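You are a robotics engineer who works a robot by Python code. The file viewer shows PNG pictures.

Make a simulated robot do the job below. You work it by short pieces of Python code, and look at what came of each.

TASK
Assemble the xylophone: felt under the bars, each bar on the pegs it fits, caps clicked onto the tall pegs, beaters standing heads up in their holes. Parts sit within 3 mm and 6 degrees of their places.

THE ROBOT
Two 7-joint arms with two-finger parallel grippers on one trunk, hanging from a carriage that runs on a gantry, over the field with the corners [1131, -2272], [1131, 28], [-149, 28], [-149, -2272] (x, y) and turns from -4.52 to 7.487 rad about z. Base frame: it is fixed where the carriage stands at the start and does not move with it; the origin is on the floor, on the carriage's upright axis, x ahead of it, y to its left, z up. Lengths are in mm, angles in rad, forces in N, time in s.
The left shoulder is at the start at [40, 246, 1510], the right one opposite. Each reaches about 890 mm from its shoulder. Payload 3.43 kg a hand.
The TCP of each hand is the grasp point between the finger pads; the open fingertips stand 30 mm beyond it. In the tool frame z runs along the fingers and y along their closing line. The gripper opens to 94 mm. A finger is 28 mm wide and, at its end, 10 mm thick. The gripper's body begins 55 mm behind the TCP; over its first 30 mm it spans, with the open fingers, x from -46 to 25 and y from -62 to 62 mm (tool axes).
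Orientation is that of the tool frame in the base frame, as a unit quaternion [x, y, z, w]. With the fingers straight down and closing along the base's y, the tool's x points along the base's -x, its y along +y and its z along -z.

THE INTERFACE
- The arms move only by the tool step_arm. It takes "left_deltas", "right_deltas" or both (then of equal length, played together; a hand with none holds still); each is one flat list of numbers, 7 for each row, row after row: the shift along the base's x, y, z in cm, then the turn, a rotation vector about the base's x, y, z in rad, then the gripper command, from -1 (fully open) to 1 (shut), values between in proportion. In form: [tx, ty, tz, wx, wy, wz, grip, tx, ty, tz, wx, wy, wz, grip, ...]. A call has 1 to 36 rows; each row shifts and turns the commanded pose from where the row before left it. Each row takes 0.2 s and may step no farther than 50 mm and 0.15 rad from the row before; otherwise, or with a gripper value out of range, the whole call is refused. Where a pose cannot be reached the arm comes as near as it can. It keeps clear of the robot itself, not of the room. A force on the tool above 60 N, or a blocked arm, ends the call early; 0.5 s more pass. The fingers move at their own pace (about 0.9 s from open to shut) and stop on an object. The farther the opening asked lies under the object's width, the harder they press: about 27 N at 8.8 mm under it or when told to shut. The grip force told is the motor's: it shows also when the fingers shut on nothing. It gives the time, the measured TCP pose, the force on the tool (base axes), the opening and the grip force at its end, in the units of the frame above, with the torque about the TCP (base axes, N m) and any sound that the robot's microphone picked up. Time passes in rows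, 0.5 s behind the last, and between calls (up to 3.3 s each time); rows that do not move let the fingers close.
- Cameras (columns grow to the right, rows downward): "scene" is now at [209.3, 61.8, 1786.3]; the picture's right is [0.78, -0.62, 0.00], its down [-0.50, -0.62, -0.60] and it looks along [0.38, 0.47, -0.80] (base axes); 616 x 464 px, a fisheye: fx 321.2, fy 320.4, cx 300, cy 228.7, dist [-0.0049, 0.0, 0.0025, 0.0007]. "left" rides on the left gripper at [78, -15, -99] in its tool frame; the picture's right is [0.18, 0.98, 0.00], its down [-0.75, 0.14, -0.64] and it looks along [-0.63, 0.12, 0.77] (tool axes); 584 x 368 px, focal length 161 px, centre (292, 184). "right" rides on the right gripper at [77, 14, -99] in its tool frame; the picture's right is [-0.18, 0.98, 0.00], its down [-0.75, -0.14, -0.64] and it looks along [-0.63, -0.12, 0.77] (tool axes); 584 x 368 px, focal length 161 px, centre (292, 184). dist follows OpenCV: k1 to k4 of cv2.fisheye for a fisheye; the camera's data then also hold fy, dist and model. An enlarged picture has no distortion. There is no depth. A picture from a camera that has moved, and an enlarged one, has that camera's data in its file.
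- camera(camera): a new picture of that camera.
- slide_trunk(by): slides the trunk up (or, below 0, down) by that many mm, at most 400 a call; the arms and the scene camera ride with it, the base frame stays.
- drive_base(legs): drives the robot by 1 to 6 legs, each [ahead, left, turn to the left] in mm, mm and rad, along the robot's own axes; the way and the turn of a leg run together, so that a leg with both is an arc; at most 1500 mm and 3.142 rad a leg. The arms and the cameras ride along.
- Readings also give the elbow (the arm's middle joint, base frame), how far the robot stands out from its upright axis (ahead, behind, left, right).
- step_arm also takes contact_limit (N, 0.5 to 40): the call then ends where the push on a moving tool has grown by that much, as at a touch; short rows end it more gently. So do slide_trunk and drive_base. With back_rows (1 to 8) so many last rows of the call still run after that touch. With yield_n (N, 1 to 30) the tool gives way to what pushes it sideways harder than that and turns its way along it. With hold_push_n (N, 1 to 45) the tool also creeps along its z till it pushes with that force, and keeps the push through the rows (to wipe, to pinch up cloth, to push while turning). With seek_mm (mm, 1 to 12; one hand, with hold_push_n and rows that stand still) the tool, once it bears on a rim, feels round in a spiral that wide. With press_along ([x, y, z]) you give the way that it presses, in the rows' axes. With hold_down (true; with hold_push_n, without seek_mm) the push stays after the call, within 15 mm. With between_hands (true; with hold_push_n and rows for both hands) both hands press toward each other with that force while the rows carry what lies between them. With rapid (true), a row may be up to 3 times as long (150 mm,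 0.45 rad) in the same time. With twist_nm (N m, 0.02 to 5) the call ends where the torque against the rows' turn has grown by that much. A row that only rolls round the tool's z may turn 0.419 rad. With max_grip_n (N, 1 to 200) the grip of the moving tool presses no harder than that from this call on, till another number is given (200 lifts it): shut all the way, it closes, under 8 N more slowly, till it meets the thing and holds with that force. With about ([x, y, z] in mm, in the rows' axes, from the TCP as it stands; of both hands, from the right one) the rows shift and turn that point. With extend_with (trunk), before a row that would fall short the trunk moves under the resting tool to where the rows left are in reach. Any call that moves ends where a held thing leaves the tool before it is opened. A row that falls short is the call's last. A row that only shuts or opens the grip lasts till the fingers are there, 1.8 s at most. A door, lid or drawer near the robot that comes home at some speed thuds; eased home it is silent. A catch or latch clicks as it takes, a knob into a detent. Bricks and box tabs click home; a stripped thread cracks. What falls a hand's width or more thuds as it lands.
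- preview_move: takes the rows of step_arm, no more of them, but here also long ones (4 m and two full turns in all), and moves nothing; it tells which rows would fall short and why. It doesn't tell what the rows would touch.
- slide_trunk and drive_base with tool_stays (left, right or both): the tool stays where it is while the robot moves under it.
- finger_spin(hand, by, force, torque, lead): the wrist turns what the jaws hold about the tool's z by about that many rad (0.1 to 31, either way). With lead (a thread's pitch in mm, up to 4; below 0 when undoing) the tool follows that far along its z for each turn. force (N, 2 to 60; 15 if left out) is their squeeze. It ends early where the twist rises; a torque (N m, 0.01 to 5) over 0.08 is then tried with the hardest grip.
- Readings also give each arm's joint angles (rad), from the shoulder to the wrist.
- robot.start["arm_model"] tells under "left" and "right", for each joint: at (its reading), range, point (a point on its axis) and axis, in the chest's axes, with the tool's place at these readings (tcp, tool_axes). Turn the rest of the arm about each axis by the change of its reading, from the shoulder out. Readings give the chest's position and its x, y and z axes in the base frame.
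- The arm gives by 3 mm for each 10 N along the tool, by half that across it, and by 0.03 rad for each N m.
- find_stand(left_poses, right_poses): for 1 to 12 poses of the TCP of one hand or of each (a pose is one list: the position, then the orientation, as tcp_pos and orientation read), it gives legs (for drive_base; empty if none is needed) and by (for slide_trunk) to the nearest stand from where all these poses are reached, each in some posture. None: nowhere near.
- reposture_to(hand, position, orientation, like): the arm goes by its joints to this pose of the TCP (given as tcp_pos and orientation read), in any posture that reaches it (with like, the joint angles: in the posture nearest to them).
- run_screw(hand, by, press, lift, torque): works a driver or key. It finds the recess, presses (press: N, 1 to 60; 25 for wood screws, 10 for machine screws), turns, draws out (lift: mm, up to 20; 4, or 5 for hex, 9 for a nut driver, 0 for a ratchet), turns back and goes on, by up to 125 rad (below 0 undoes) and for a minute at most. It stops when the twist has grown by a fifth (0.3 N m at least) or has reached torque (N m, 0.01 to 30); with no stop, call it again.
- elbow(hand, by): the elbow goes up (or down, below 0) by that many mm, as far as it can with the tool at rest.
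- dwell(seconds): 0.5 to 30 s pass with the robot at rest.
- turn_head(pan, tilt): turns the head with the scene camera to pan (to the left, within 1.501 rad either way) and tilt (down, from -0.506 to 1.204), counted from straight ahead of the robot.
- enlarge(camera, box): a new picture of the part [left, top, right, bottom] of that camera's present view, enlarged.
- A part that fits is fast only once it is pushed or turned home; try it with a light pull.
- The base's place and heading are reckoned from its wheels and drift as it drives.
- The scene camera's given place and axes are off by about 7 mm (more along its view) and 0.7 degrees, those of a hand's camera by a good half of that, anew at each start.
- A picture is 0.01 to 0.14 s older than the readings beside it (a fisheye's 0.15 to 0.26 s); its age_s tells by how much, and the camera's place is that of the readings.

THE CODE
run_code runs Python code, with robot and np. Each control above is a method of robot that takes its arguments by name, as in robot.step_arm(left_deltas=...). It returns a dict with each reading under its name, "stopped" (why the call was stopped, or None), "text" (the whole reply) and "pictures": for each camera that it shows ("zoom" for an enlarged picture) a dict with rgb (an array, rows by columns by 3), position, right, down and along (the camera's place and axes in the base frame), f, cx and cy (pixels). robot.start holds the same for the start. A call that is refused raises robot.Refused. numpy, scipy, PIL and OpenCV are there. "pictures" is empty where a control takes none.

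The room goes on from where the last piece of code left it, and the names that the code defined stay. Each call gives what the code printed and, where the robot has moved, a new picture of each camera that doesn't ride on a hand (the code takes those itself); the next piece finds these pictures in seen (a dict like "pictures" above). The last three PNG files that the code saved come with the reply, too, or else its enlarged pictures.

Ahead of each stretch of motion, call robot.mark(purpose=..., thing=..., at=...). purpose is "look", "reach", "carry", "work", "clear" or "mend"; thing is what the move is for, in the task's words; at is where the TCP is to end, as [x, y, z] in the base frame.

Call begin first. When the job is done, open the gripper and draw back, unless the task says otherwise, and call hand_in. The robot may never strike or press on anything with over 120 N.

Request:
begin()

```text
The code runs in /workdir/runs/start0.
time: 0.0
left_tcp_pos: [374.0, 398.0, 1026.5]
left_orientation: [0.0, 1.0, 0.0, 0.0]
left_wrist_force: [-0.4, 0.1, 0.1]
left_wrist_torque: [0.02, -0.02, 0.0]
left_gripper_width: 94.1
left_grasp_force: 0.0
left_joint angles: [-0.059, -0.035, 0.436, 1.855, -0.03, -1.787, -0.408]
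left_elbow: [45.8, 248.4, 1170.1]
right_tcp_pos: [533.7, 30.6, 1062.8]
right_orientation: [0.0, 1.0, 0.0, 0.0]
right_wrist_force: [-0.5, 0.5, 0.1]
right_wrist_torque: [0.03, 0.03, 0.02]
right_gripper_width: 94.0
right_grasp_force: 0.0
right_joint angles: [0.49, -0.258, -0.447, 1.15, -0.002, -1.7, 0.515]
right_elbow: [218.9, -144.4, 1240.2]
trunk travel left (down, up): [-663.0, 118.0]
robot x, y, heading: [6.1, -1.3, 0.003]
stands out: [586.0, 94.0, 460.0, 316.0]
chest position: [0.5, 1.3, 1510.0]
chest axes: [[1.0, 0.0, 0.0], [0.0, 1.0, 0.0], [0.0, 0.0, 1.0]]
head pan, tilt: [0.897, 0.925]
at 0 s; pictures: scene
```

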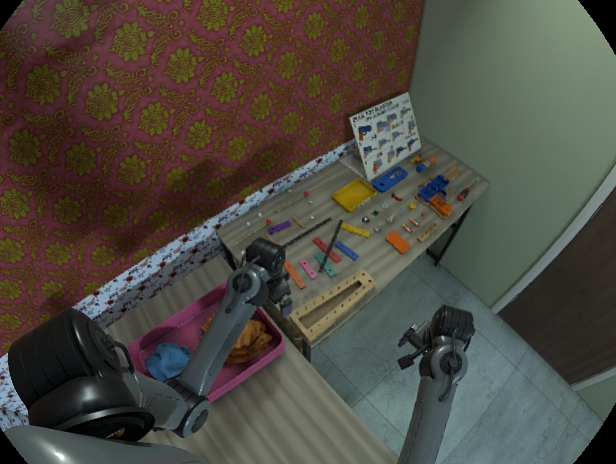

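```python
import numpy as np
from PIL import Image
print(robot.start.keys())
print(robot.start['text'])
print(robot.start['arm_model'])
p=robot.start['pictures']['scene']
print({k:v for k,v in p.items() if k!='rgb'})
z=robot.enlarge(camera='scene',box=[220,160,420,350])
print(z['text'])
print({k:v for k,v in z['pictures']['zoom'].items() if k!='rgb'}, z['pictures']['zoom']['rgb'].shape)
```

```text
dict_keys(['stopped', 'text', 'time', 'left_tcp_pos', 'left_orientation', 'left_wrist_force', 'left_wrist_torque', 'left_gripper_width', 'left_grasp_force', 'left_joint angles', 'left_elbow', 'right_tcp_pos', 'right_orientation', 'right_wrist_force', 'right_wrist_torque', 'right_gripper_width', 'right_grasp_force', 'right_joint angles', 'right_elbow', 'trunk travel left (down, up)', 'robot x, y, heading', 'stands out', 'chest position', 'chest axes', 'head pan, tilt', 'pictures', 'arm_model'])
time: 0.0
left_tcp_pos: [374.0, 398.0, 1026.5]
left_orientation: [0.0, 1.0, 0.0, 0.0]
left_wrist_force: [-0.4, 0.1, 0.1]
left_wrist_torque: [0.02, -0.02, 0.0]
left_gripper_width: 94.1
left_grasp_force: 0.0
left_joint angles: [-0.059, -0.035, 0.436, 1.855, -0.03, -1.787, -0.408]
left_elbow: [45.8, 248.4, 1170.1]
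right_tcp_pos: [533.7, 30.6, 1062.8]
right_orientation: [0.0, 1.0, 0.0, 0.0]
right_wrist_force: [-0.5, 0.5, 0.1]
right_wrist_torque: [0.03, 0.03, 0.02]
right_gripper_width: 94.0
right_grasp_force: 0.0
right_joint angles: [0.49, -0.258, -0.447, 1.15, -0.002, -1.7, 0.515]
right_elbow: [218.9, -144.4, 1240.2]
trunk travel left (down, up): [-663.0, 118.0]
robot x, y, heading: [6.1, -1.3, 0.003]
stands out: [586.0, 94.0, 460.0, 316.0]
chest position: [0.5, 1.3, 1510.0]
chest axes: [[1.0, 0.0, 0.0], [0.0, 1.0, 0.0], [0.0, 0.0, 1.0]]
head pan, tilt: [0.897, 0.925]
{'left': {'at': [-0.05969, -0.03508, 0.43686, 1.85598, -0.03037, -1.78704, -0.40858], 'range': [[-1.15192, 2.96706], [-0.40143, 2.56563], [-2.56563, 2.56563], [0.03491, 2.51327], [-1.46608, 1.46608], [-2.00713, 2.00713], [-3.00197, 3.00197]], 'point': [[40.0, 173.2, 0.0], [40.0, 246.2, 0.0], [33.9, 242.6, -101.4], [48.1, 247.5, -340.1], [304.4, 367.8, -309.9], [374.4, 398.2, -293.2], [374.4, 398.2, -348.2]], 'axis': [[0.0, -1.0, 0.0], [0.9982, 0.0, -0.0597], [0.0596, 0.0351, 0.9976], [0.4243, -0.9055, 0.0065], [-0.197, -0.0853, 0.9767], [0.3973, -0.9177, 0.0], [0.0, 0.0, 1.0]], 'slides': [False, False, False, False, False, False, False], 'tcp': [374.4, 398.2, -483.2], 'tool_axes': [[-1.0, 0.0, 0.0], [0.0, 1.0, 0.0], [0.0, 0.0, -1.0]]}, 'right': {'at': [0.49079, -0.25918, -0.44663, 1.1507, -0.00209, -1.70082, 0.514], 'range': [[-1.15192, 2.96706], [-0.40143, 2.56563], [-2.56563, 2.56563], [0.03491, 2.51327], [-1.46608, 1.46608], [-2.00713, 2.00713], [-3.00197, 3.00197]], 'point': [[40.0, -173.2, 0.0], [40.0, -246.2, 0.0], [86.3, -220.1, -86.6], [217.6, -146.3, -272.5], [465.8, -6.8, -266.8], [533.3, 31.3, -256.6], [533.3, 31.3, -311.6]], 'axis': [[0.0, -1.0, 0.0], [-0.882, 0.0, -0.4713], [0.4556, 0.2563, -0.8525], [0.4898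, -0.8718, -0.0003], [0.1129, 0.0637, -0.9916], [0.4916, -0.8708, 0.0], [0.0, 0.0, -1.0]], 'slides': [False, False, False, False, False, False, False], 'tcp': [533.3, 31.3, -446.6], 'tool_axes': [[-1.0, 0.0, 0.0], [0.0, 1.0, 0.0], [0.0, 0.0, -1.0]]}}
{'position': array([ 209.3,   61.8, 1786.3]), 'right': array([ 0.7818, -0.6236,  0.    ]), 'down': array([-0.4978, -0.624 , -0.6023]), 'along': array([ 0.3756,  0.4709, -0.7982]), 'f': 321.2, 'cx': 300.0, 'cy': 228.7, 'fy': 320.4, 'dist': array([-0.0049,  0.    ,  0.0025,  0.0007]), 'model': 'fisheye', 'age_s': 0.241}
2.81 times; it has an f, cx and cy of its own
{'position': array([ 209.3,   61.8, 1786.3]), 'right': array([ 0.7818, -0.6236,  0.    ]), 'down': array([-0.4978, -0.624 , -0.6023]), 'along': array([ 0.3756,  0.4709, -0.7982]), 'f': 903.0, 'cx': 241.9, 'cy': 221.7, 'age_s': 0.241} (616, 616, 3)
at 0 s; pictures: 002_zoom.png
```

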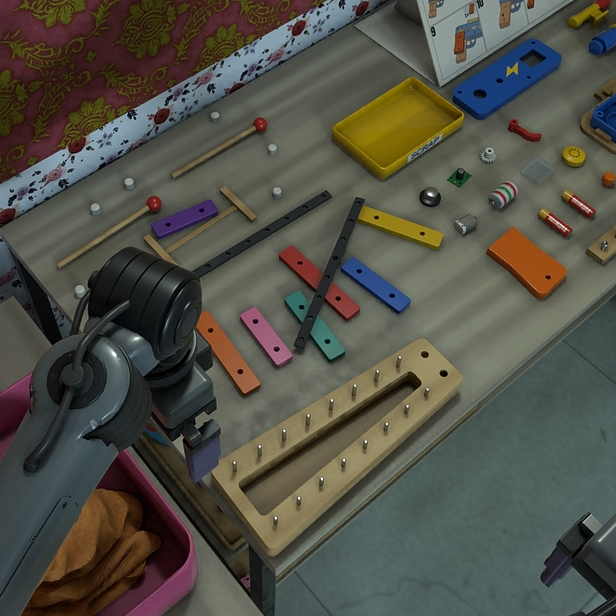

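```python
import pickle,os
def save(pic,name):
    Image.fromarray(pic['rgb']).save(name)
PICS={}
def zoom(cam,box,name=None):
    z=robot.enlarge(camera=cam,box=list(box))
    p=z['pictures']['zoom']
    if name: PICS[name]=p
    print(name,{k:v for k,v in p.items() if k!='rgb'},p['rgb'].shape)
    return p
zoom('scene',[280,255,385,355],'s0_frame')
zoom('scene',[270,205,375,305],'s0_bars')
zoom('scene',[225,175,330,275],'s0_back')
```

```text
s0_frame {'position': array([ 209.3,   61.8, 1786.3]), 'right': array([ 0.7818, -0.6236,  0.    ]), 'down': array([-0.4978, -0.624 , -0.6023]), 'along': array([ 0.3756,  0.4709, -0.7982]), 'f': 1747.5, 'cx': 114.6, 'cy': -137.2, 'age_s': 0.241} (616, 616, 3)
s0_bars {'position': array([ 209.3,   61.8, 1786.3]), 'right': array([ 0.7818, -0.6236,  0.    ]), 'down': array([-0.4978, -0.624 , -0.6023]), 'along': array([ 0.3756,  0.4709, -0.7982]), 'f': 1821.4, 'cx': 174.0, 'cy': 151.2, 'age_s': 0.241} (616, 616, 3)
s0_back {'position': array([ 209.3,   61.8, 1786.3]), 'right': array([ 0.7818, -0.6236,  0.    ]), 'down': array([-0.4978, -0.624 , -0.6023]), 'along': array([ 0.3756,  0.4709, -0.7982]), 'f': 1838.4, 'cx': 441.7, 'cy': 330.0, 'age_s': 0.241} (616, 616, 3)
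at 0 s; pictures: 003_zoom.png, 004_zoom.png, 005_zoom.png
```

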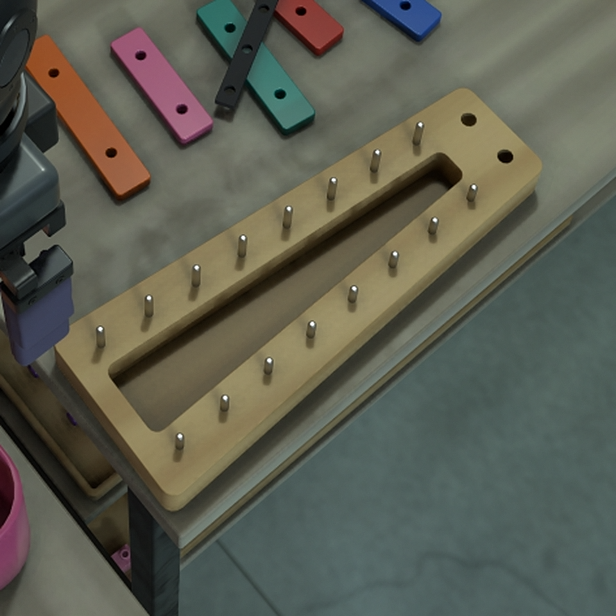

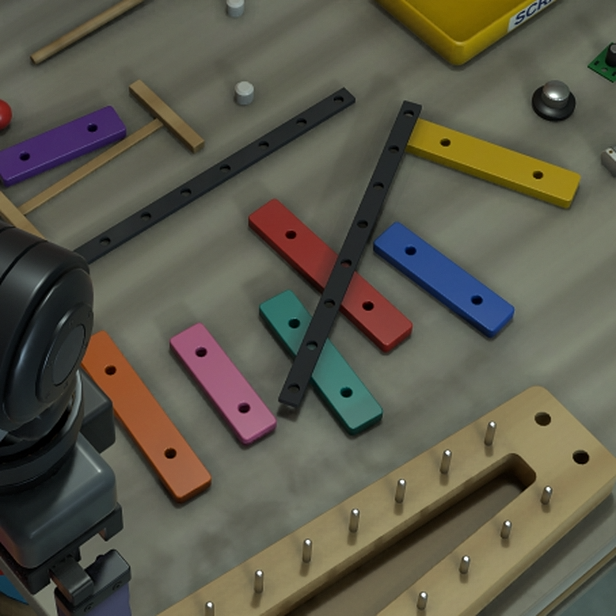

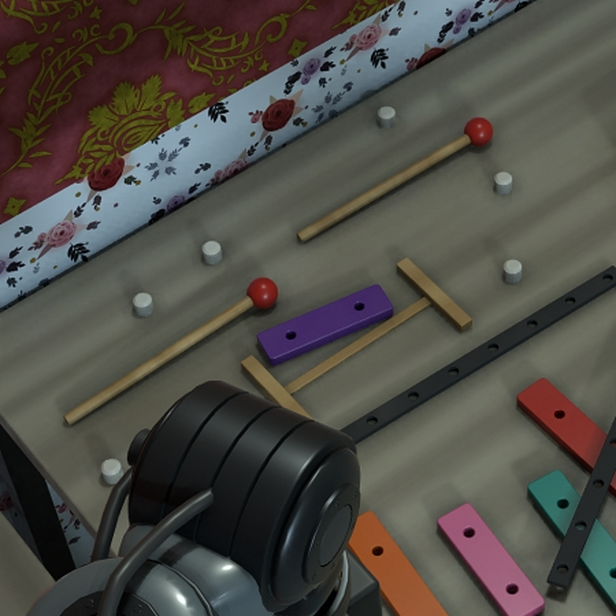

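```python
for c in ['left','right']:
    r=robot.camera(camera=c)
    p=r['pictures'][c]; PICS['c0_'+c]=p
    print({k:v for k,v in p.items() if k!='rgb'})
    Image.fromarray(p['rgb']).resize((1168,736),Image.LANCZOS).save(f'c0_{c}.png')
```

```text
{'position': array([ 298. ,  383.5, 1124.6]), 'right': array([-1.826e-01,  9.832e-01, -4.000e-04]), 'down': array([0.754 , 0.1402, 0.6418]), 'along': array([ 0.631 ,  0.1168, -0.7669]), 'f': 161.2, 'cx': 292.0, 'cy': 184.0, 'age_s': 0.045}
{'position': array([ 455.2,   45.1, 1162.2]), 'right': array([ 1.830e-01,  9.831e-01, -3.000e-04]), 'down': array([ 0.7532, -0.1401,  0.6427]), 'along': array([ 0.6318, -0.1178, -0.7661]), 'f': 161.2, 'cx': 292.0, 'cy': 184.0, 'age_s': 0.026}
at 0 s; pictures: c0_left.png, c0_right.png
```

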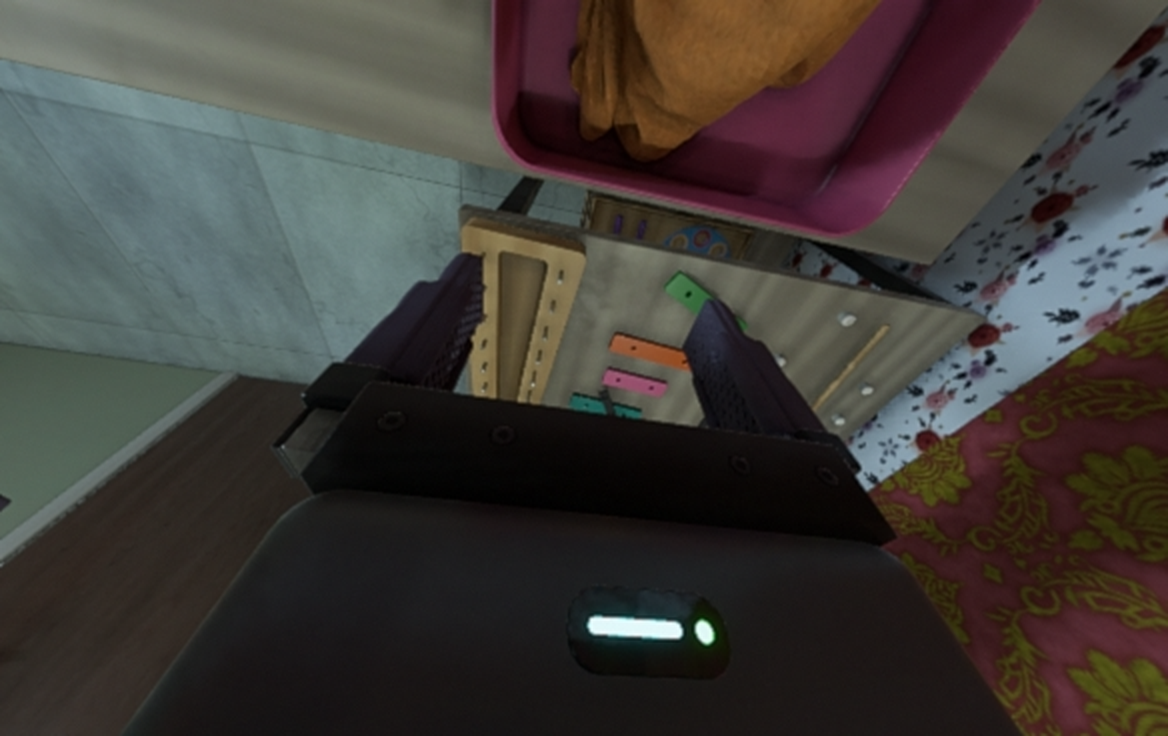

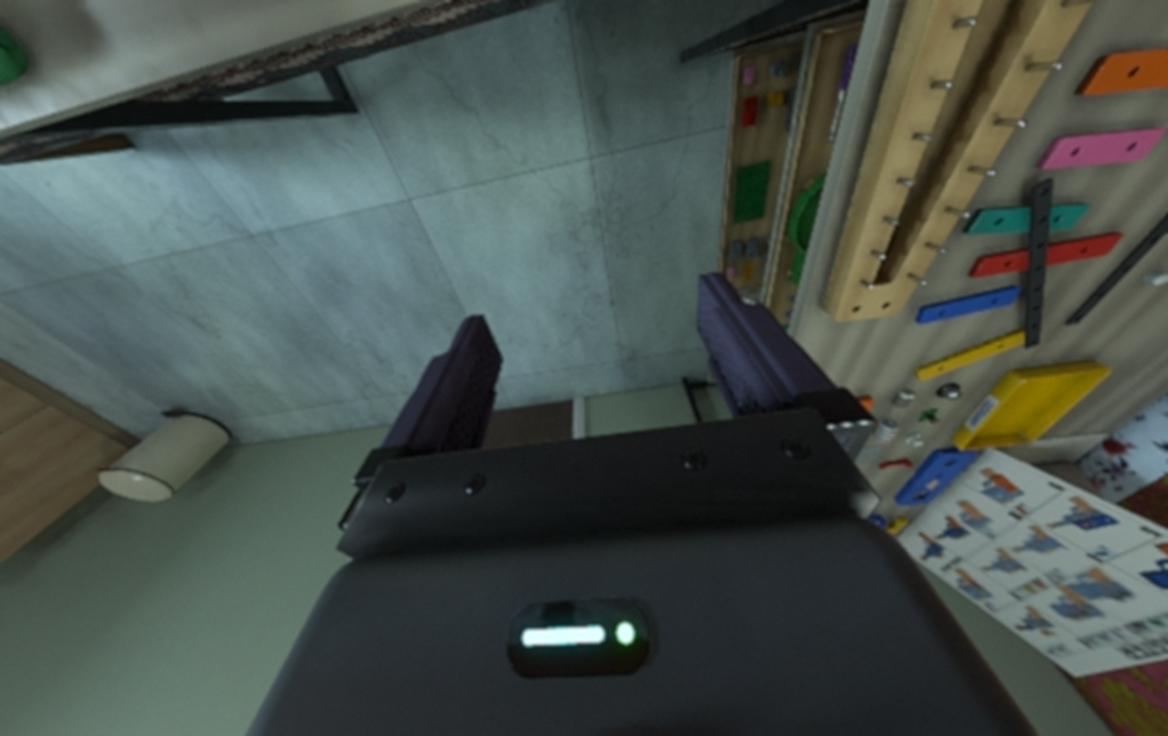

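```python
def ray(p,u,v):
    if p.get('model')=='fisheye':
        import cv2
        K=np.array([[p['f'],0,p['cx']],[0,p['fy'],p['cy']],[0,0,1.]])
        xy=cv2.fisheye.undistortPoints(np.array([[[u,v]]],float),K,np.array(p['dist'],float))[0,0]
        x,y=xy
    else:
        x=(u-p['cx'])/p['f']; y=(v-p['cy'])/p['f']
    d=x*np.array(p['right'])+y*np.array(p['down'])+np.array(p['along'])
    return np.array(p['position'],float),d/np.linalg.norm(d)
def onz(p,u,v,z):
    o,d=ray(p,u,v); return o+d*(z-o[2])/d[2]
def proj(p,X):
    X=np.atleast_2d(X)-p['position']
    x=X@p['right'];y=X@p['down'];z=X@p['along']
    if p.get('model')=='fisheye':
        r=np.hypot(x,y);th=np.arctan2(r,z);k=p['dist']
        td=th*(1+k[0]*th**2+k[1]*th**4+k[2]*th**6+k[3]*th**8)
        return np.c_[p['cx']+p['f']*td*x/r,p['cy']+p['fy']*td*y/r]
    return np.c_[p['cx']+p['f']*x/z,p['cy']+p['f']*y/z]
def tri(obs):
    A=np.zeros((3,3));b=np.zeros(3)
    rs=[ray(*o) for o in obs]
    for o,d in rs:
        M=np.eye(3)-np.outer(d,d);A+=M;b+=M@o
    X=np.linalg.solve(A,b)
    return X,[round(float(np.linalg.norm(np.cross(X-o,d))),1) for o,d in rs]
np.set_printoptions(precision=2,suppress=True,linewidth=160)
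zoom('right',[400,0,584,184],'r0_a')
zoom('left',[220,85,460,225],'l0_a')
```

```text
r0_a {'position': array([ 455.2,   45.1, 1162.2]), 'right': array([ 0.18,  0.98, -0.  ]), 'down': array([ 0.75, -0.14,  0.64]), 'along': array([ 0.63, -0.12, -0.77]), 'f': 322.5, 'cx': 0.0, 'cy': 368.0, 'age_s': 0.026} (368, 584, 3)
l0_a {'position': array([ 298. ,  383.5, 1124.6]), 'right': array([-0.18,  0.98, -0.  ]), 'down': array([0.75, 0.14, 0.64]), 'along': array([ 0.63,  0.12, -0.77]), 'f': 392.3, 'cx': 175.2, 'cy': 254.6, 'age_s': 0.045} (368, 584, 3)
at 0 s; pictures: 008_zoom.png, 009_zoom.png
```

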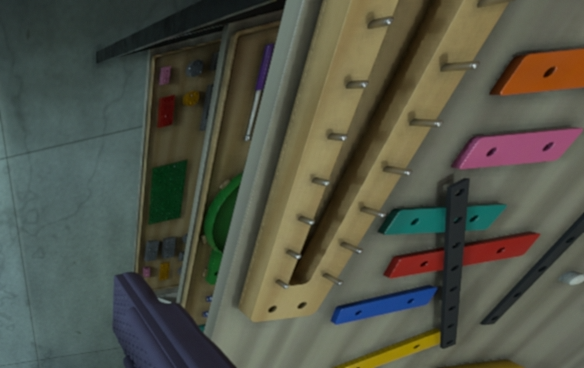

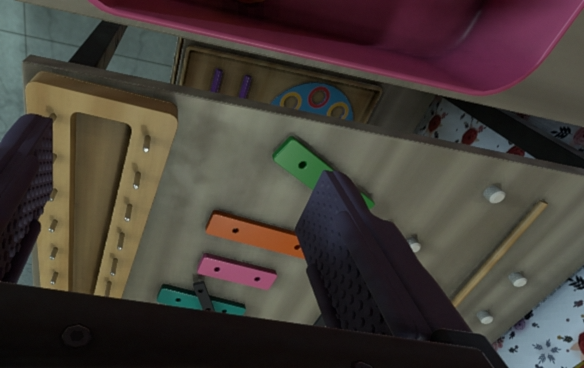

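```python
S=PICS['s0_bars'];R=PICS['r0_a'];L=PICS['l0_a'];F=PICS['s0_frame'];B=PICS['s0_back']
print('pink near',tri([(S,244,408),(R,491,151),(L,218,270)]))
print('pink far',tri([(S,201,352),(R,548,146),(L,258,279)]))
print('orange near',tri([(S,170.5,453),(R,549,72),(L,235,231)]))
print('hole near',tri([(S,581,457),(R,272,309)]))
print('hole far',tri([(S,543,418),(R,302,305)]))
print('blue near',tri([(S,476.5,300),(R,360,311)]))
print('red near',tri([(S,368,306),(R,418,263)]))
```

```text
pink near (array([575.5 , 472.55, 808.46]), [14.0, 5.1, 9.8])
pink far (array([579.08, 518.21, 810.54]), [13.6, 4.2, 10.4])
orange near (array([521.3 , 475.75, 809.65]), [13.6, 4.6, 10.1])
hole near (array([683.43, 296.66, 860.4 ]), [6.0, 6.0])
hole far (array([685.28, 327.81, 858.81]), [6.0, 6.0])
blue near (array([722.75, 417.15, 837.03]), [6.6, 6.6])
red near (array([674.3 , 458.43, 827.81]), [4.6, 4.6])
at 0 s; pictures: none, as the robot has not moved
```

```python
s=robot.start['pictures']['scene']
zt=815
for n,(P,u,v,z) in dict(frameNL=(F,172,500,zt+20),frameFL=(F,55,350,zt+20),frameNR=(F,543,168,zt+20),frameFR=(F,466,87,zt+20),
    pegN0=(F,179,449,zt+20),pegN1=(F,225,411,zt+20),pegN7=(F,471,200,zt+20),pegF0=(F,101,346,zt+20),pegF7=(F,417,144,zt+20),
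    cap1=(B,386,115,zt+8),cap2=(B,503,181,zt+8),cap3=(B,512,269,zt+8),cap4=(B,211,250,zt+8),cap5=(B,143,303,zt+8),cap6=(B,111,469,zt+8),
    b1h=(B,479,132,zt+9),b1t=(B,301,238,zt+3),b2h=(B,262,293,zt+9),b2t=(B,67,420,zt+3),purple=(B,325,321,zt+7),yellow=(S,492,159,zt+7),
    red1=(S,262,207,zt+7),red2=(S,400,338,zt+7),
    tabNL=(F,180,542,zt),tabFL=(s,218,232,zt),tabNR=(s,490,182,zt),tabFR=(s,420,136,zt),tray=(s,335,197,zt+20)).items():
    print(n,onz(P,u,v,z))
l=PICS['c0_left']
print(onz(L,303,165,zt+7))
print('bin',tri([(s,285,347),(l,255,84)]),tri([(s,130,347),(l,255,84)]))
import time
```

```text
frameNL [414.7  270.12 835.  ]
frameFL [416.23 375.12 835.  ]
frameNR [715.09 281.93 835.  ]
frameFR [718.86 350.23 835.  ]
pegN0 [435.11 288.72 835.  ]
pegN1 [468.37 288.99 835.  ]
pegN7 [666.   294.12 835.  ]
pegF0 [437.94 360.79 835.  ]
pegF7 [667.12 340.86 835.  ]
cap1 [752.17 806.71 823.  ]
cap2 [777.49 705.4  823.  ]
cap3 [731.68 640.81 823.  ]
cap4 [582.59 780.93 823.  ]
cap5 [521.57 771.3  823.  ]
cap6 [434.59 673.63 823.  ]
b1h [793.34 751.32 824.  ]
b1t [638.8  755.01 818.  ]
b2h [587.82 728.26 824.  ]
b2t [433.78 725.66 818.  ]
purple [607.52 684.5  822.  ]
yellow [823.4  494.53 822.  ]
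red1 [679.4  559.69 822.  ]
red2 [681.99 431.3  822.  ]
tabNL [408.19 254.72 815.  ]
tabFL [410.   818.92 815.  ]
tabNR [1587.65  273.32  815.  ]
tabFR [1560.66  721.76  815.  ]
tray [867.89 660.6  835.  ]
[430.25 517.67 822.  ]
bin (array([358.02, 321.43, 756.99]), [4.7, 4.7]) (array([ 166.19,  363.53, 1356.43]), [108.2, 108.2])
at 0 s; pictures: none, as the robot has not moved
```

```python
from scipy.spatial.transform import Rotation as Rot
from scipy.optimize import least_squares
AM=robot.start['arm_model']
def fk(side,q,full=False):
    m=AM[side];R=np.eye(3);t=np.zeros(3);pts=[]
    for i in range(7):
        a=np.array(m['axis'][i]);a=a/np.linalg.norm(a);p=np.array(m['point'][i])
        pts.append(R@p+t)
        Ri=Rot.from_rotvec(a*(q[i]-m['at'][i])).as_matrix()
        t=R@(p-Ri@p)+t;R=R@Ri
    P=R@np.array(m['tcp'])+t; T=R@np.array(m['tool_axes']).T
    return (P,T,pts) if full else (P,T)
R0=np.diag([-1.,1,-1])
def Rdown(yaw): return Rot.from_euler('z',yaw).as_matrix()@R0
def ik(side,P,T,q0=None,w=0.0):
    m=AM[side];rg=np.array(m['range']);mid=rg.mean(1);hw=(rg[:,1]-rg[:,0])/2
    if q0 is None:q0=np.array(m['at'])
    def f(q):
        p,t=fk(side,q)
        return np.r_[(p-P),200*Rot.from_matrix(t@T.T).as_rotvec(),0.3*((q-mid)/hw)**3]
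    r=least_squares(f,np.clip(q0,rg[:,0]+1e-3,rg[:,1]-1e-3),bounds=(rg[:,0],rg[:,1]),max_nfev=60)
    return r.x,np.linalg.norm(r.fun[:6]),np.min(np.minimum(r.x-rg[:,0],rg[:,1]-r.x))
def tochest(st,P,T):
    bx,by,h,cz=st;Rz=Rot.from_euler('z',h).as_matrix()
    return Rz.T@(np.array(P)-[bx,by,cz]),Rz.T@T
q=lambda T:list(Rot.from_matrix(T).as_quat())
keys=[([435,325,880],90),([700,320,880],90),([565,360,880],0),([825,495,845],30),([430,520,845],60),([607,685,845],10),([752,807,850],90),([520,771,850],90),([435,673,850],90),([565,325,950],90)]
print(robot.find_stand(left_poses=[list(p)+q(Rdown(np.radians(y))) for p,y in keys])['text'])
print(robot.find_stand(right_poses=[list(p)+q(Rdown(np.radians(y))) for p,y in keys])['text'])
for st in [(500,28,np.radians(h),cz) for h in (0,20,40) for cz in (1300,1400)]+[(bx,28,np.radians(h),cz) for bx,h in ((400,0),(400,20),(650,40),(700,60)) for cz in (1250,1350)]:
    out=[]
    for p,y in keys:
        x,e,mg=ik('left',*tochest(st,p,Rdown(np.radians(y))))
        out.append(f'{e:4.0f}/{mg:.2f}')
    print(np.array(st),' '.join(out))
```

```text
legs: [[675.0, 28.0, 0.0], [0.0, 0.0, 0.262]]
by: -100.0
legs: None
by: None
[ 500.   28.    0. 1300.]   46/0.00    0/0.03   21/0.00    0/0.13    0/0.03    0/0.15    0/0.34    0/0.21    0/0.13   90/0.00
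[ 500.   28.    0. 1400.]   62/0.00    0/0.33   14/0.00    0/0.37    0/0.11    0/0.43    0/0.65    0/0.49    0/0.42    3/0.00
[ 500.     28.      0.35 1300.  ]   32/0.00    0/0.07    6/0.00    0/0.16    0/0.14    0/0.17    0/0.44    0/0.21    0/0.13   64/0.00
[ 500.     28.      0.35 1400.  ]   25/0.00    0/0.36    0/0.27    0/0.43    0/0.09    0/0.44    6/0.14    0/0.51    0/0.41    0/0.03
[ 500.    28.     0.7 1300. ]   22/0.00    0/0.03    0/0.11    0/0.25    0/0.15    0/0.22   19/0.14    0/0.28    0/0.15   22/0.00
[ 500.    28.     0.7 1400. ]    0/0.22    0/0.31    0/0.40    0/0.38    0/0.26    0/0.52   53/0.14    0/0.60    0/0.43    0/0.18
[ 400.   28.    0. 1250.]   77/0.00   13/0.00   31/0.00    0/0.04    0/0.00    0/0.04    0/0.31    0/0.09    0/0.00  101/0.00
[ 400.   28.    0. 1350.]   11/0.00    0/0.20    0/0.15    0/0.30    0/0.08    0/0.31    0/0.51    0/0.35    0/0.26   18/0.00
[ 400.     28.      0.35 1250.  ]   57/0.00   18/0.00    8/0.00    0/0.12    0/0.02    0/0.08    0/0.36    0/0.12    0/0.00   63/0.00
[ 400.     28.      0.35 1350.  ]    0/0.06    0/0.17    0/0.25    0/0.40    0/0.28    0/0.34   25/0.14    0/0.39    0/0.26    0/0.05
[ 650.    28.     0.7 1250. ]   46/0.00   11/0.00   44/0.00    0/0.00    0/0.00    0/0.04    0/0.29    0/0.12    0/0.02  117/0.00
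[ 650.    28.     0.7 1350. ]    3/0.00    0/0.20    0/0.11    0/0.28    0/0.26    0/0.31    0/0.56    0/0.39    0/0.29   37/0.00
[ 700.     28.      1.05 1250.  ]   28/0.00    9/0.00   16/0.00    0/0.03    0/0.00    0/0.11    0/0.31    0/0.23    0/0.07   93/0.00
[ 700.     28.      1.05 1350.  ]    0/0.17    0/0.25    0/0.19    0/0.30    0/0.26    0/0.38   26/0.14    0/0.51    0/0.34   15/0.00
at 0 s; pictures: scene
```

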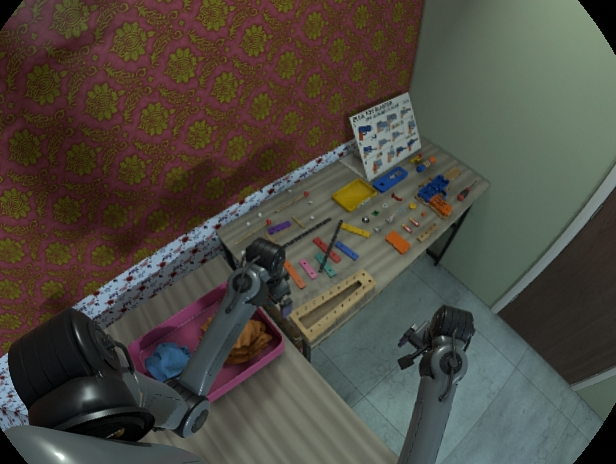

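```python
keys=[([435,325,870],90),([435,325,930],90),([700,320,880],90),([565,325,930],90),([825,495,845],20),([430,520,845],60),([680,500,845],90),([752,807,850],60),([520,771,850],90),([435,673,850],90)]
res=[]
t0=time.time()
for h in (20,35,50,65,90):
  for sx in (380,460,540,620,700):
    hh=np.radians(h);bx=sx-40*np.cos(hh)+246*np.sin(hh)
    for cz in (1380,1450):
        st=(bx,28,hh,cz);out=[]
        for p,y in keys:
            x,e,mg=ik('left',*tochest(st,p,Rdown(np.radians(y))))
            out.append(-e/100 if e>1 else mg)
        print(h,sx,cz,round(bx),np.array(out))
    if time.time()-t0>100:break
```

```text
20 380 1380 427 [ 0.03  0.    0.26  0.15  0.46  0.2   0.36 -0.24  0.47  0.35]
20 380 1450 427 [ 0.23  0.06  0.44  0.36  0.57  0.16  0.38 -0.53  0.68  0.44]
20 460 1380 507 [-0.24 -0.06  0.31  0.03  0.38  0.12  0.35  0.4   0.44  0.35]
20 460 1450 507 [ 0.09 -0.27  0.47  0.25  0.54  0.02  0.32 -0.25  0.65  0.45]
20 540 1380 587 [-0.44 -0.29  0.25 -0.03  0.36  0.11  0.28  0.59  0.44  0.35]
20 540 1450 587 [-0.64 -0.47  0.44  0.15  0.44  0.16  0.2  -0.02  0.66  0.5 ]
20 620 1380 667 [-0.57 -0.48  0.15 -0.14  0.36  0.19  0.18  0.54  0.46  0.37]
20 620 1450 667 [ 0.05 -0.59  0.27 -0.35  0.42  0.28  0.11  0.58  0.68  0.58]
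20 700 1380 747 [ 0.09  0.06 -0.14 -0.38  0.27  0.33  0.08  0.49  0.48  0.42]
20 700 1450 747 [ 0.07  0.11  0.1  -0.53  0.33  0.39  0.05  0.7   0.71  0.64]
35 380 1380 488 [ 0.2   0.    0.26  0.16  0.42  0.28  0.36 -0.36  0.51  0.36]
35 380 1450 488 [ 0.28  0.12  0.46  0.36  0.46  0.33  0.38 -0.65  0.7   0.49]
35 460 1380 568 [-0.13  0.    0.32  0.04  0.39  0.22  0.35 -0.08  0.48  0.36]
35 460 1450 568 [ 0.18 -0.17  0.51  0.25  0.45  0.11  0.42 -0.37  0.69  0.48]
35 540 1380 648 [-0.25 -0.08  0.26  0.    0.36  0.2   0.37  0.59  0.48  0.37]
35 540 1450 648 [-0.45 -0.27  0.48  0.23  0.46  0.16  0.34 -0.15  0.7   0.54]
35 620 1380 728 [-0.22 -0.12  0.16  0.    0.36  0.26  0.29  0.57  0.49  0.39]
35 620 1450 728 [ 0.1  -0.23  0.31 -0.21  0.39  0.28  0.22  0.23  0.72  0.61]
35 700 1380 808 [ 0.07  0.   -0.06 -0.11  0.37  0.36  0.19  0.53  0.52  0.44]
35 700 1450 808 [ 0.21  0.08  0.17 -0.29  0.41  0.41  0.1   0.5   0.59  0.66]
50 380 1380 543 [ 0.21  0.03  0.27  0.19  0.32  0.36  0.37 -0.57  0.57  0.39]
50 380 1450 543 [ 0.38  0.24  0.46  0.38  0.33  0.35  0.41 -0.86  0.15  0.61]
50 460 1380 623 [ 0.    0.03  0.31  0.08  0.36  0.33  0.35 -0.3   0.53  0.39]
50 460 1450 623 [ 0.22 -0.02  0.5   0.29  0.39  0.26  0.39 -0.58  0.49  0.6 ]
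50 540 1380 703 [ 0.    0.09  0.28  0.02  0.37  0.31  0.36 -0.08  0.54  0.4 ]
50 540 1450 703 [-0.24 -0.04  0.51  0.12  0.47  0.24  0.41 -0.37  0.53  0.62]
50 620 1380 783 [0.   0.04 0.19 0.05 0.36 0.35 0.36 0.46 0.56 0.43]
50 620 1450 783 [ 0.02  0.    0.32 -0.04  0.46  0.33  0.32 -0.22  0.41  0.64]
50 700 1380 863 [0.11 0.1  0.13 0.06 0.37 0.37 0.31 0.61 0.64 0.49]
50 700 1450 863 [ 0.18  0.11  0.15 -0.01  0.42  0.46  0.24 -0.14 -0.08  0.71]
65 380 1380 586 [ 0.27  0.1   0.27  0.18  0.22  0.36  0.35 -0.87 -0.03  0.44]
65 380 1450 586 [ 0.35  0.3   0.46  0.38  0.16  0.5   0.36 -1.15 -0.31  0.63]
65 460 1380 666 [ 0.29  0.09  0.29  0.14  0.3   0.35  0.36 -0.6   0.44  0.45]
65 460 1450 666 [ 0.26  0.24  0.48  0.34  0.35  0.43  0.41 -0.89 -0.23  0.61]
65 540 1380 746 [ 0.16  0.16  0.34  0.09  0.37  0.35  0.36 -0.4   0.48  0.46]
65 540 1450 746 [-0.09  0.12  0.54  0.25  0.42  0.38  0.45 -0.68 -0.21  0.69]
65 620 1380 826 [ 0.15  0.13  0.25  0.11  0.37  0.36  0.35 -0.25  0.34  0.49]
65 620 1450 826 [ 0.04  0.14  0.43  0.17  0.5   0.43  0.45 -0.54 -0.26  0.7 ]
65 700 1380 906 [ 0.23  0.1   0.23  0.17  0.36  0.39  0.36 -0.18 -0.09  0.57]
65 700 1450 906 [ 0.21  0.23  0.16  0.12  0.45  0.56  0.35 -0.46 -0.38  0.23]
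90 380 1380 626 [ 0.34  0.16  0.27  0.13 -0.27  0.38  0.2  -1.53 -0.71  0.37]
90 380 1450 626 [ 0.49  0.36  0.37  0.33 -0.45  0.48  0.2  -1.81 -0.99 -0.24]
90 460 1380 706 [ 0.34  0.15  0.27  0.15  0.09  0.4   0.29 -1.28 -0.63  0.42]
90 460 1450 706 [ 0.38  0.36  0.46  0.35 -0.02  0.49  0.36 -1.56 -0.91 -0.23]
at 0 s; pictures: none, as the robot has not moved
```

```python
ST=robot.start
def pose(r,side='left'): return np.array(r[side+'_tcp_pos'],float),Rot.from_quat(r[side+'_orientation']).as_matrix()
def rows_between(P0,T0,wps,grip=-1):
    rows=[]
    for P,T in wps:
        P=np.array(P,float)
        rows+=list((P-P0)/10)+list(Rot.from_matrix(T@T0.T).as_rotvec())+[grip]
        P0,T0=P,T
    return [float(x) for x in rows]
def emu(st,wps,side='left'):
    w=[]
    for p,T in wps:
        P,T=tochest(st,p,T);w.append((P+[0,0,1510],T))
    P0,T0=pose(ST,side)
    return robot.preview_move(**{side+'_deltas':rows_between(P0,T0,w)})['text']
D=lambda y:Rdown(np.radians(y))
wps=[([690,500,845],D(35)),([565,360,900],D(0)),([565,290,880],D(0)),([607,685,845],D(10)),([435,325,880],D(90)),([430,520,845],D(60)),([700,320,880],D(90)),([825,495,845],D(20)),([565,325,900],D(90))]
for h,sx,cz in ((65,460,1450),(45,520,1500),(45,420,1480),(30,400,1450),(50,460,1480)):
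    hh=np.radians(h);bx=sx-40*np.cos(hh)+246*np.sin(hh)
    print(h,sx,cz,bx,emu((bx,28,hh,cz),wps))
```

```text
65 460 1450 666.046985141388 left hand would fall short: row 5, 8 (row 5: the arm would meet the robot's body; short by 67.0 mm and 0.227 rad; another posture of the arm reaches the last pose; with extend_with the robot looks for a place from which the rows are in reach)
45 520 1500 665.6639969244288 left hand would fall short: row 5 (row 5: the arm would meet the robot's body; short by 168.0 mm and 0.576 rad; another posture of the arm reaches the last pose; with extend_with the robot looks for a place from which the rows are in reach)
45 420 1480 565.6639969244288 left hand would fall short: row 5 (row 5: the arm would meet the robot's body; short by 128.0 mm and 0.436 rad; another posture of the arm reaches the last pose; with extend_with the robot looks for a place from which the rows are in reach)
30 400 1450 488.3589838486225 left hand would fall short: row 5 (row 5: the arm would meet the robot's body; short by 180.0 mm and 0.628 rad; another posture of the arm reaches the last pose; with extend_with the robot looks for a place from which the rows are in reach)
50 460 1480 622.7354286198071 left hand would fall short: row 5 (row 5: the arm would meet the robot's body; short by 138.0 mm and 0.471 rad; another posture of the arm reaches the last pose; with extend_with the robot looks for a place from which the rows are in reach)
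at 0 s; pictures: scene
```

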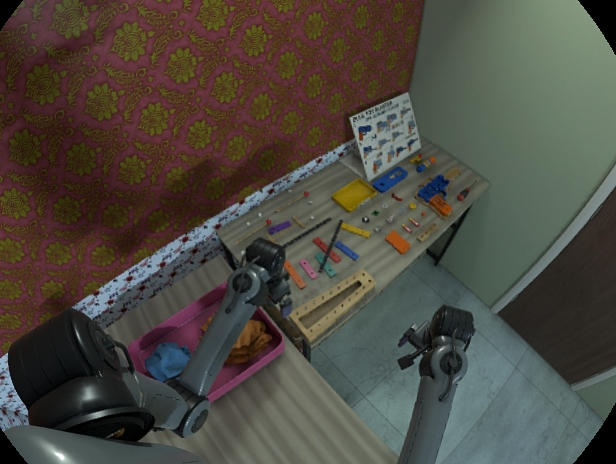

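```python
wps=[([690,500,845],D(35)),([565,360,900],D(0)),([565,290,880],D(0)),([607,685,845],D(10)),([435,325,900],D(90)),([430,520,845],D(60)),([700,320,880],D(90)),([825,495,845],D(20)),([565,325,900],D(90)),([435,673,850],D(90)),([435,360,900],D(90))]
for h,sx,cz in ((90,520,1400),(90,460,1400),(80,450,1420),(75,430,1420),(65,400,1420),(55,380,1420),(45,340,1400),(30,320,1380),(15,300,1380),(0,280,1350)):
    hh=np.radians(h);bx=sx-40*np.cos(hh)+246*np.sin(hh)
    print(h,sx,cz,round(bx),emu((bx,28,hh,cz),wps)[:150])
```

```text
90 520 1400 766 left hand would fall short: row 1, 2, 4, 8, 9, 10, 11 (row 1: the arm would meet the other arm; short by 27.0 mm and 0.07 rad; another posture of the 
90 460 1400 706 left hand would fall short: row 1, 2, 4, 5, 8, 9 (row 1: the arm would meet the other arm; short by 93.0 mm and 0.227 rad; another posture of the arm 
80 450 1420 685 left hand would fall short: row 1, 2, 4, 8, 9, 10, 11 (row 1: the arm would meet the other arm; short by 9.0 mm and 0.017 rad; another posture of the 
75 430 1420 657 left hand would fall short: row 8, 9, 10, 11 (row 8: the arm would meet the robot's body; short by 50.0 mm and 0.279 rad; another posture of the arm r
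65 400 1420 606 left hand would fall short: row 8, 9 (row 8: the arm would meet the other arm; short by 112.0 mm and 0.628 rad; another posture of the arm reaches the
55 380 1420 559 left hand would fall short: row 8, 9 (row 8: the arm would meet the other arm; short by 139.0 mm and 0.785 rad; another posture of the arm reaches the
45 340 1400 486 left hand would fall short: row 8, 9 (row 8: the arm would meet the other arm; short by 186.0 mm and 1.03 rad; another posture of the arm reaches the 
30 320 1380 408 every row is in reach
15 300 1380 325 every row is in reach
0 280 1350 240 left hand would fall short: row 2, 3, 4 (row 2: the arm would meet the robot's body; short by 102.0 mm and 0.314 rad; another posture of the arm reach
at 0 s; pictures: scene
```

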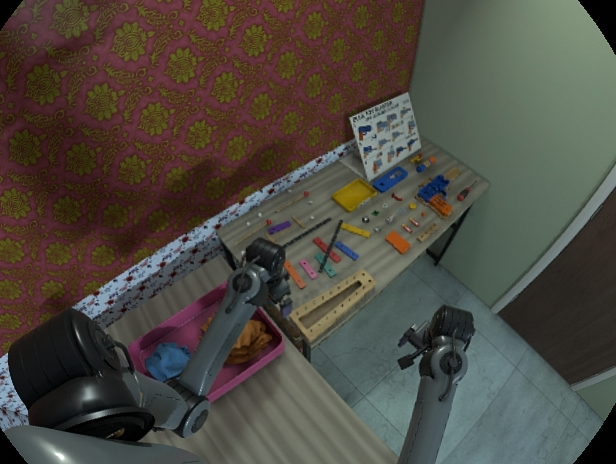

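```python
seq1=[([690,500,900],D(35)),([565,350,880],D(-5)),([630,590,845],D(0)),([565,290,880],D(2)),([680,495,845],D(90)),([436,325,880],D(90)),([520,495,845],D(88)),([470,325,900],D(90)),([825,495,845],D(115)),([500,325,900],D(90)),([445,545,845],D(65)),([535,325,900],D(90))]
seq2=[([607,685,845],D(5)),([633,320,900],D(90)),([435,673,850],D(90)),([436,360,900],D(90)),([521,771,850],D(90)),([470,360,900],D(90)),([731,641,850],D(60)),([500,360,900],D(90))]
for h,sx,cz in ((30,320,1380),(30,350,1380),(30,350,1410),(30,380,1400),(20,330,1390),(20,360,1390),(40,340,1390),(40,370,1390)):
    hh=np.radians(h);bx=sx-40*np.cos(hh)+246*np.sin(hh)
    print(h,sx,cz,round(bx),emu((bx,28,hh,cz),seq1)[:130],'|',emu((bx,28,hh,cz),seq2)[:130])
```

```text
30 320 1380 408 left hand would fall short: row 1, 2 (row 1: the arm would meet the robot's body; short by 82.0 mm and 0.035 rad; another posture  | every row is in reach
30 350 1380 438 left hand would fall short: row 1, 2 (row 1: the arm would meet the robot's body; short by 70.0 mm and 0.052 rad; another posture  | every row is in reach
30 350 1410 438 every row is in reach | every row is in reach
30 380 1400 468 left hand would fall short: row 6 (row 6: the arm would meet the robot's body; short by 26.0 mm and 0.0 rad; another posture of th | every row is in reach
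20 330 1390 377 every row is in reach | every row is in reach
20 360 1390 407 every row is in reach | every row is in reach
40 340 1390 467 left hand would fall short: row 9 (row 9: the arm would meet the other arm; short by 37.0 mm and 0.035 rad; another posture of the | every row is in reach
40 370 1390 497 every row is in reach | every row is in reach
at 0 s; pictures: scene
```

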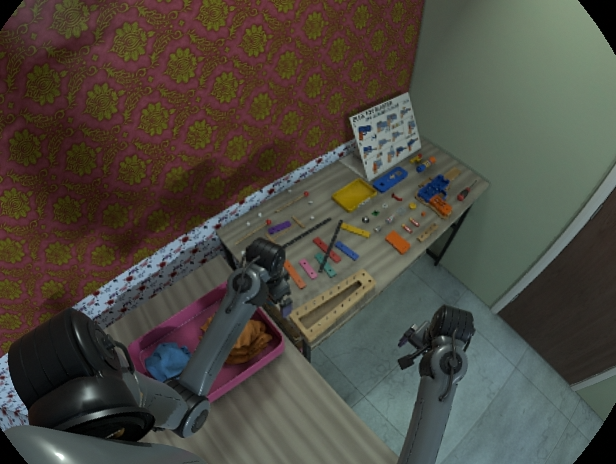

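```python
th=np.radians(30)
V=np.array([[np.sin(th),-(1-np.cos(th))],[1-np.cos(th),np.sin(th)]])/th
al=np.linalg.solve(V,[432,25]);print(al)
robot.mark(purpose='reach',thing='felt strip',at=[556,560,1026])
r=robot.drive_base(legs=[[float(al[0]),float(al[1]),float(th)]])
print(r['text'])
```

```text
[428.63 -88.67]
time: 2.9
left_tcp_pos: [564.3, 556.8, 1027.1]
left_orientation: [-0.258, 0.966, 0.0, 0.0]
left_wrist_force: [0.4, 0.4, 0.5]
left_wrist_torque: [-0.01, 0.0, 0.04]
left_gripper_width: 94.1
left_grasp_force: 0.0
left_joint angles: [-0.059, -0.035, 0.436, 1.855, -0.03, -1.787, -0.408]
left_elbow: [356.3, 267.9, 1171.4]
right_tcp_pos: [884.2, 316.8, 1063.3]
right_orientation: [-0.258, 0.966, 0.001, 0.0]
right_wrist_force: [0.0, -0.4, 0.9]
right_wrist_torque: [-0.03, 0.0, 0.0]
right_gripper_width: 94.0
right_grasp_force: 0.0
right_joint angles: [0.49, -0.26, -0.447, 1.15, -0.002, -1.702, 0.515]
right_elbow: [697.5, 4.5, 1235.5]
trunk travel left (down, up): [-663.0, 118.0]
robot x, y, heading: [432.9, 23.4, 0.518]
stands out: [586.0, 94.0, 460.0, 316.0]
chest position: [436.4, 24.6, 1509.5]
chest axes: [[0.8682, 0.4962, 0.0001], [-0.4962, 0.8682, 0.0001], [0.0, -0.0002, 1.0]]
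head pan, tilt: [0.897, 0.925]
at 3 s; pictures: scene
```

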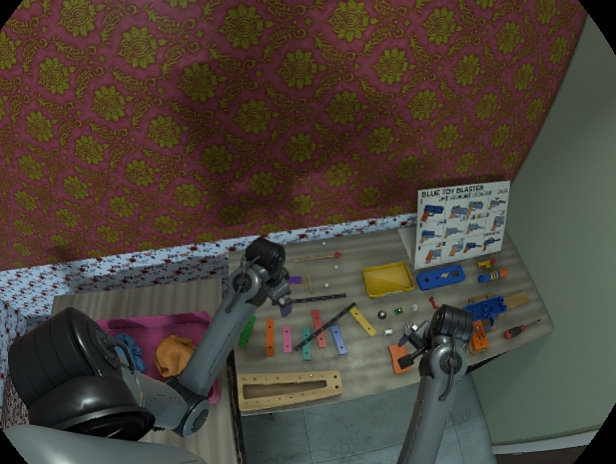

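```python
ST=r
PICS['s1']=seen['scene']
zoom('scene',[235,320,345,430],'s1_frame')
zoom('scene',[280,280,383,383],'s1_bars')
zoom('scene',[228,275,331,378],'s1_left')
```

```text
s1_frame {'position': array([ 587.5,  182.7, 1786.3]), 'right': array([ 0.99, -0.15,  0.  ]), 'down': array([-0.12, -0.79, -0.6 ]), 'along': array([ 0.09,  0.6 , -0.8 ]), 'f': 1376.1, 'cx': 359.5, 'cy': -403.5, 'age_s': 0.229} (616, 616, 3)
s1_bars {'position': array([ 587.5,  182.7, 1786.3]), 'right': array([ 0.99, -0.15,  0.  ]), 'down': array([-0.12, -0.79, -0.6 ]), 'along': array([ 0.09,  0.6 , -0.8 ]), 'f': 1641.4, 'cx': 127.1, 'cy': -265.6, 'age_s': 0.229} (616, 616, 3)
s1_left {'position': array([ 587.5,  182.7, 1786.3]), 'right': array([ 0.99, -0.15,  0.  ]), 'down': array([-0.12, -0.79, -0.6 ]), 'along': array([ 0.09,  0.6 , -0.8 ]), 'f': 1675.3, 'cx': 427.2, 'cy': -244.2, 'age_s': 0.229} (616, 616, 3)
at 3 s; pictures: 049_zoom.png, 050_zoom.png, 051_zoom.png
```

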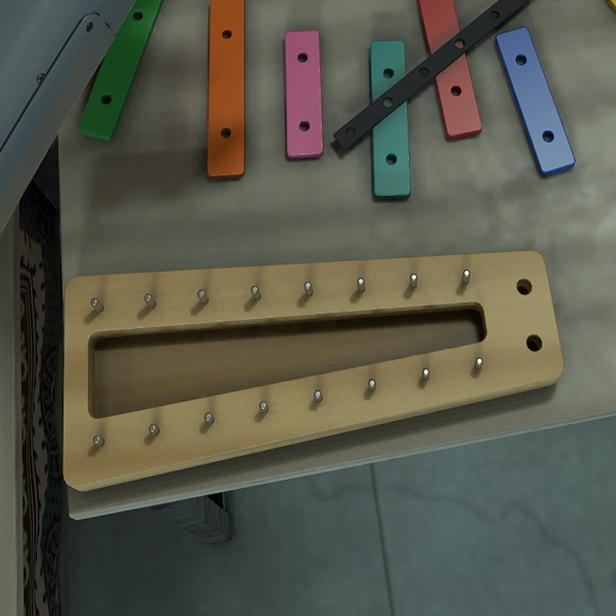

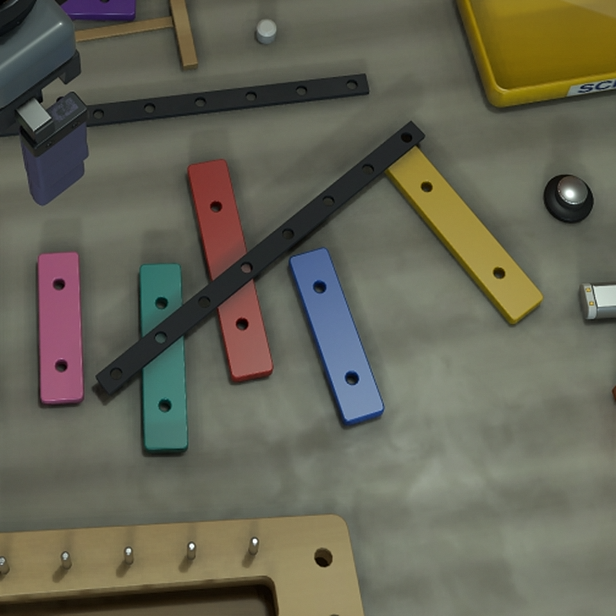

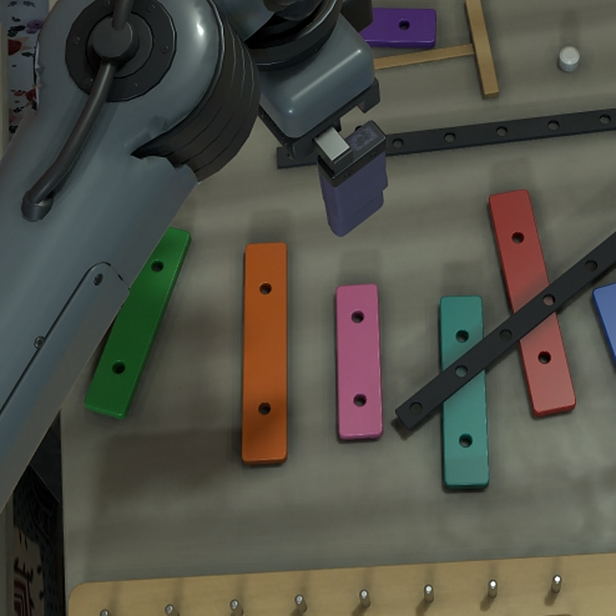

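```python
for c in ['left','right']:
    r_=robot.camera(camera=c)
    p=r_['pictures'][c]; PICS['c1_'+c]=p
    Image.fromarray(p['rgb']).resize((1168,736),Image.LANCZOS).save(f'c1_{c}.png')
save(zoom('scene',[265,235,368,338],'s1_back'),'s1_back.png')
```

```text
s1_back {'position': array([ 587.5,  182.7, 1786.3]), 'right': array([ 0.99, -0.15,  0.  ]), 'down': array([-0.12, -0.79, -0.6 ]), 'along': array([ 0.09,  0.6 , -0.8 ]), 'f': 1804.7, 'cx': 208.6, 'cy': -35.7, 'age_s': 0.229} (616, 616, 3)
at 3 s; pictures: c1_left.png, c1_right.png, s1_back.png
```

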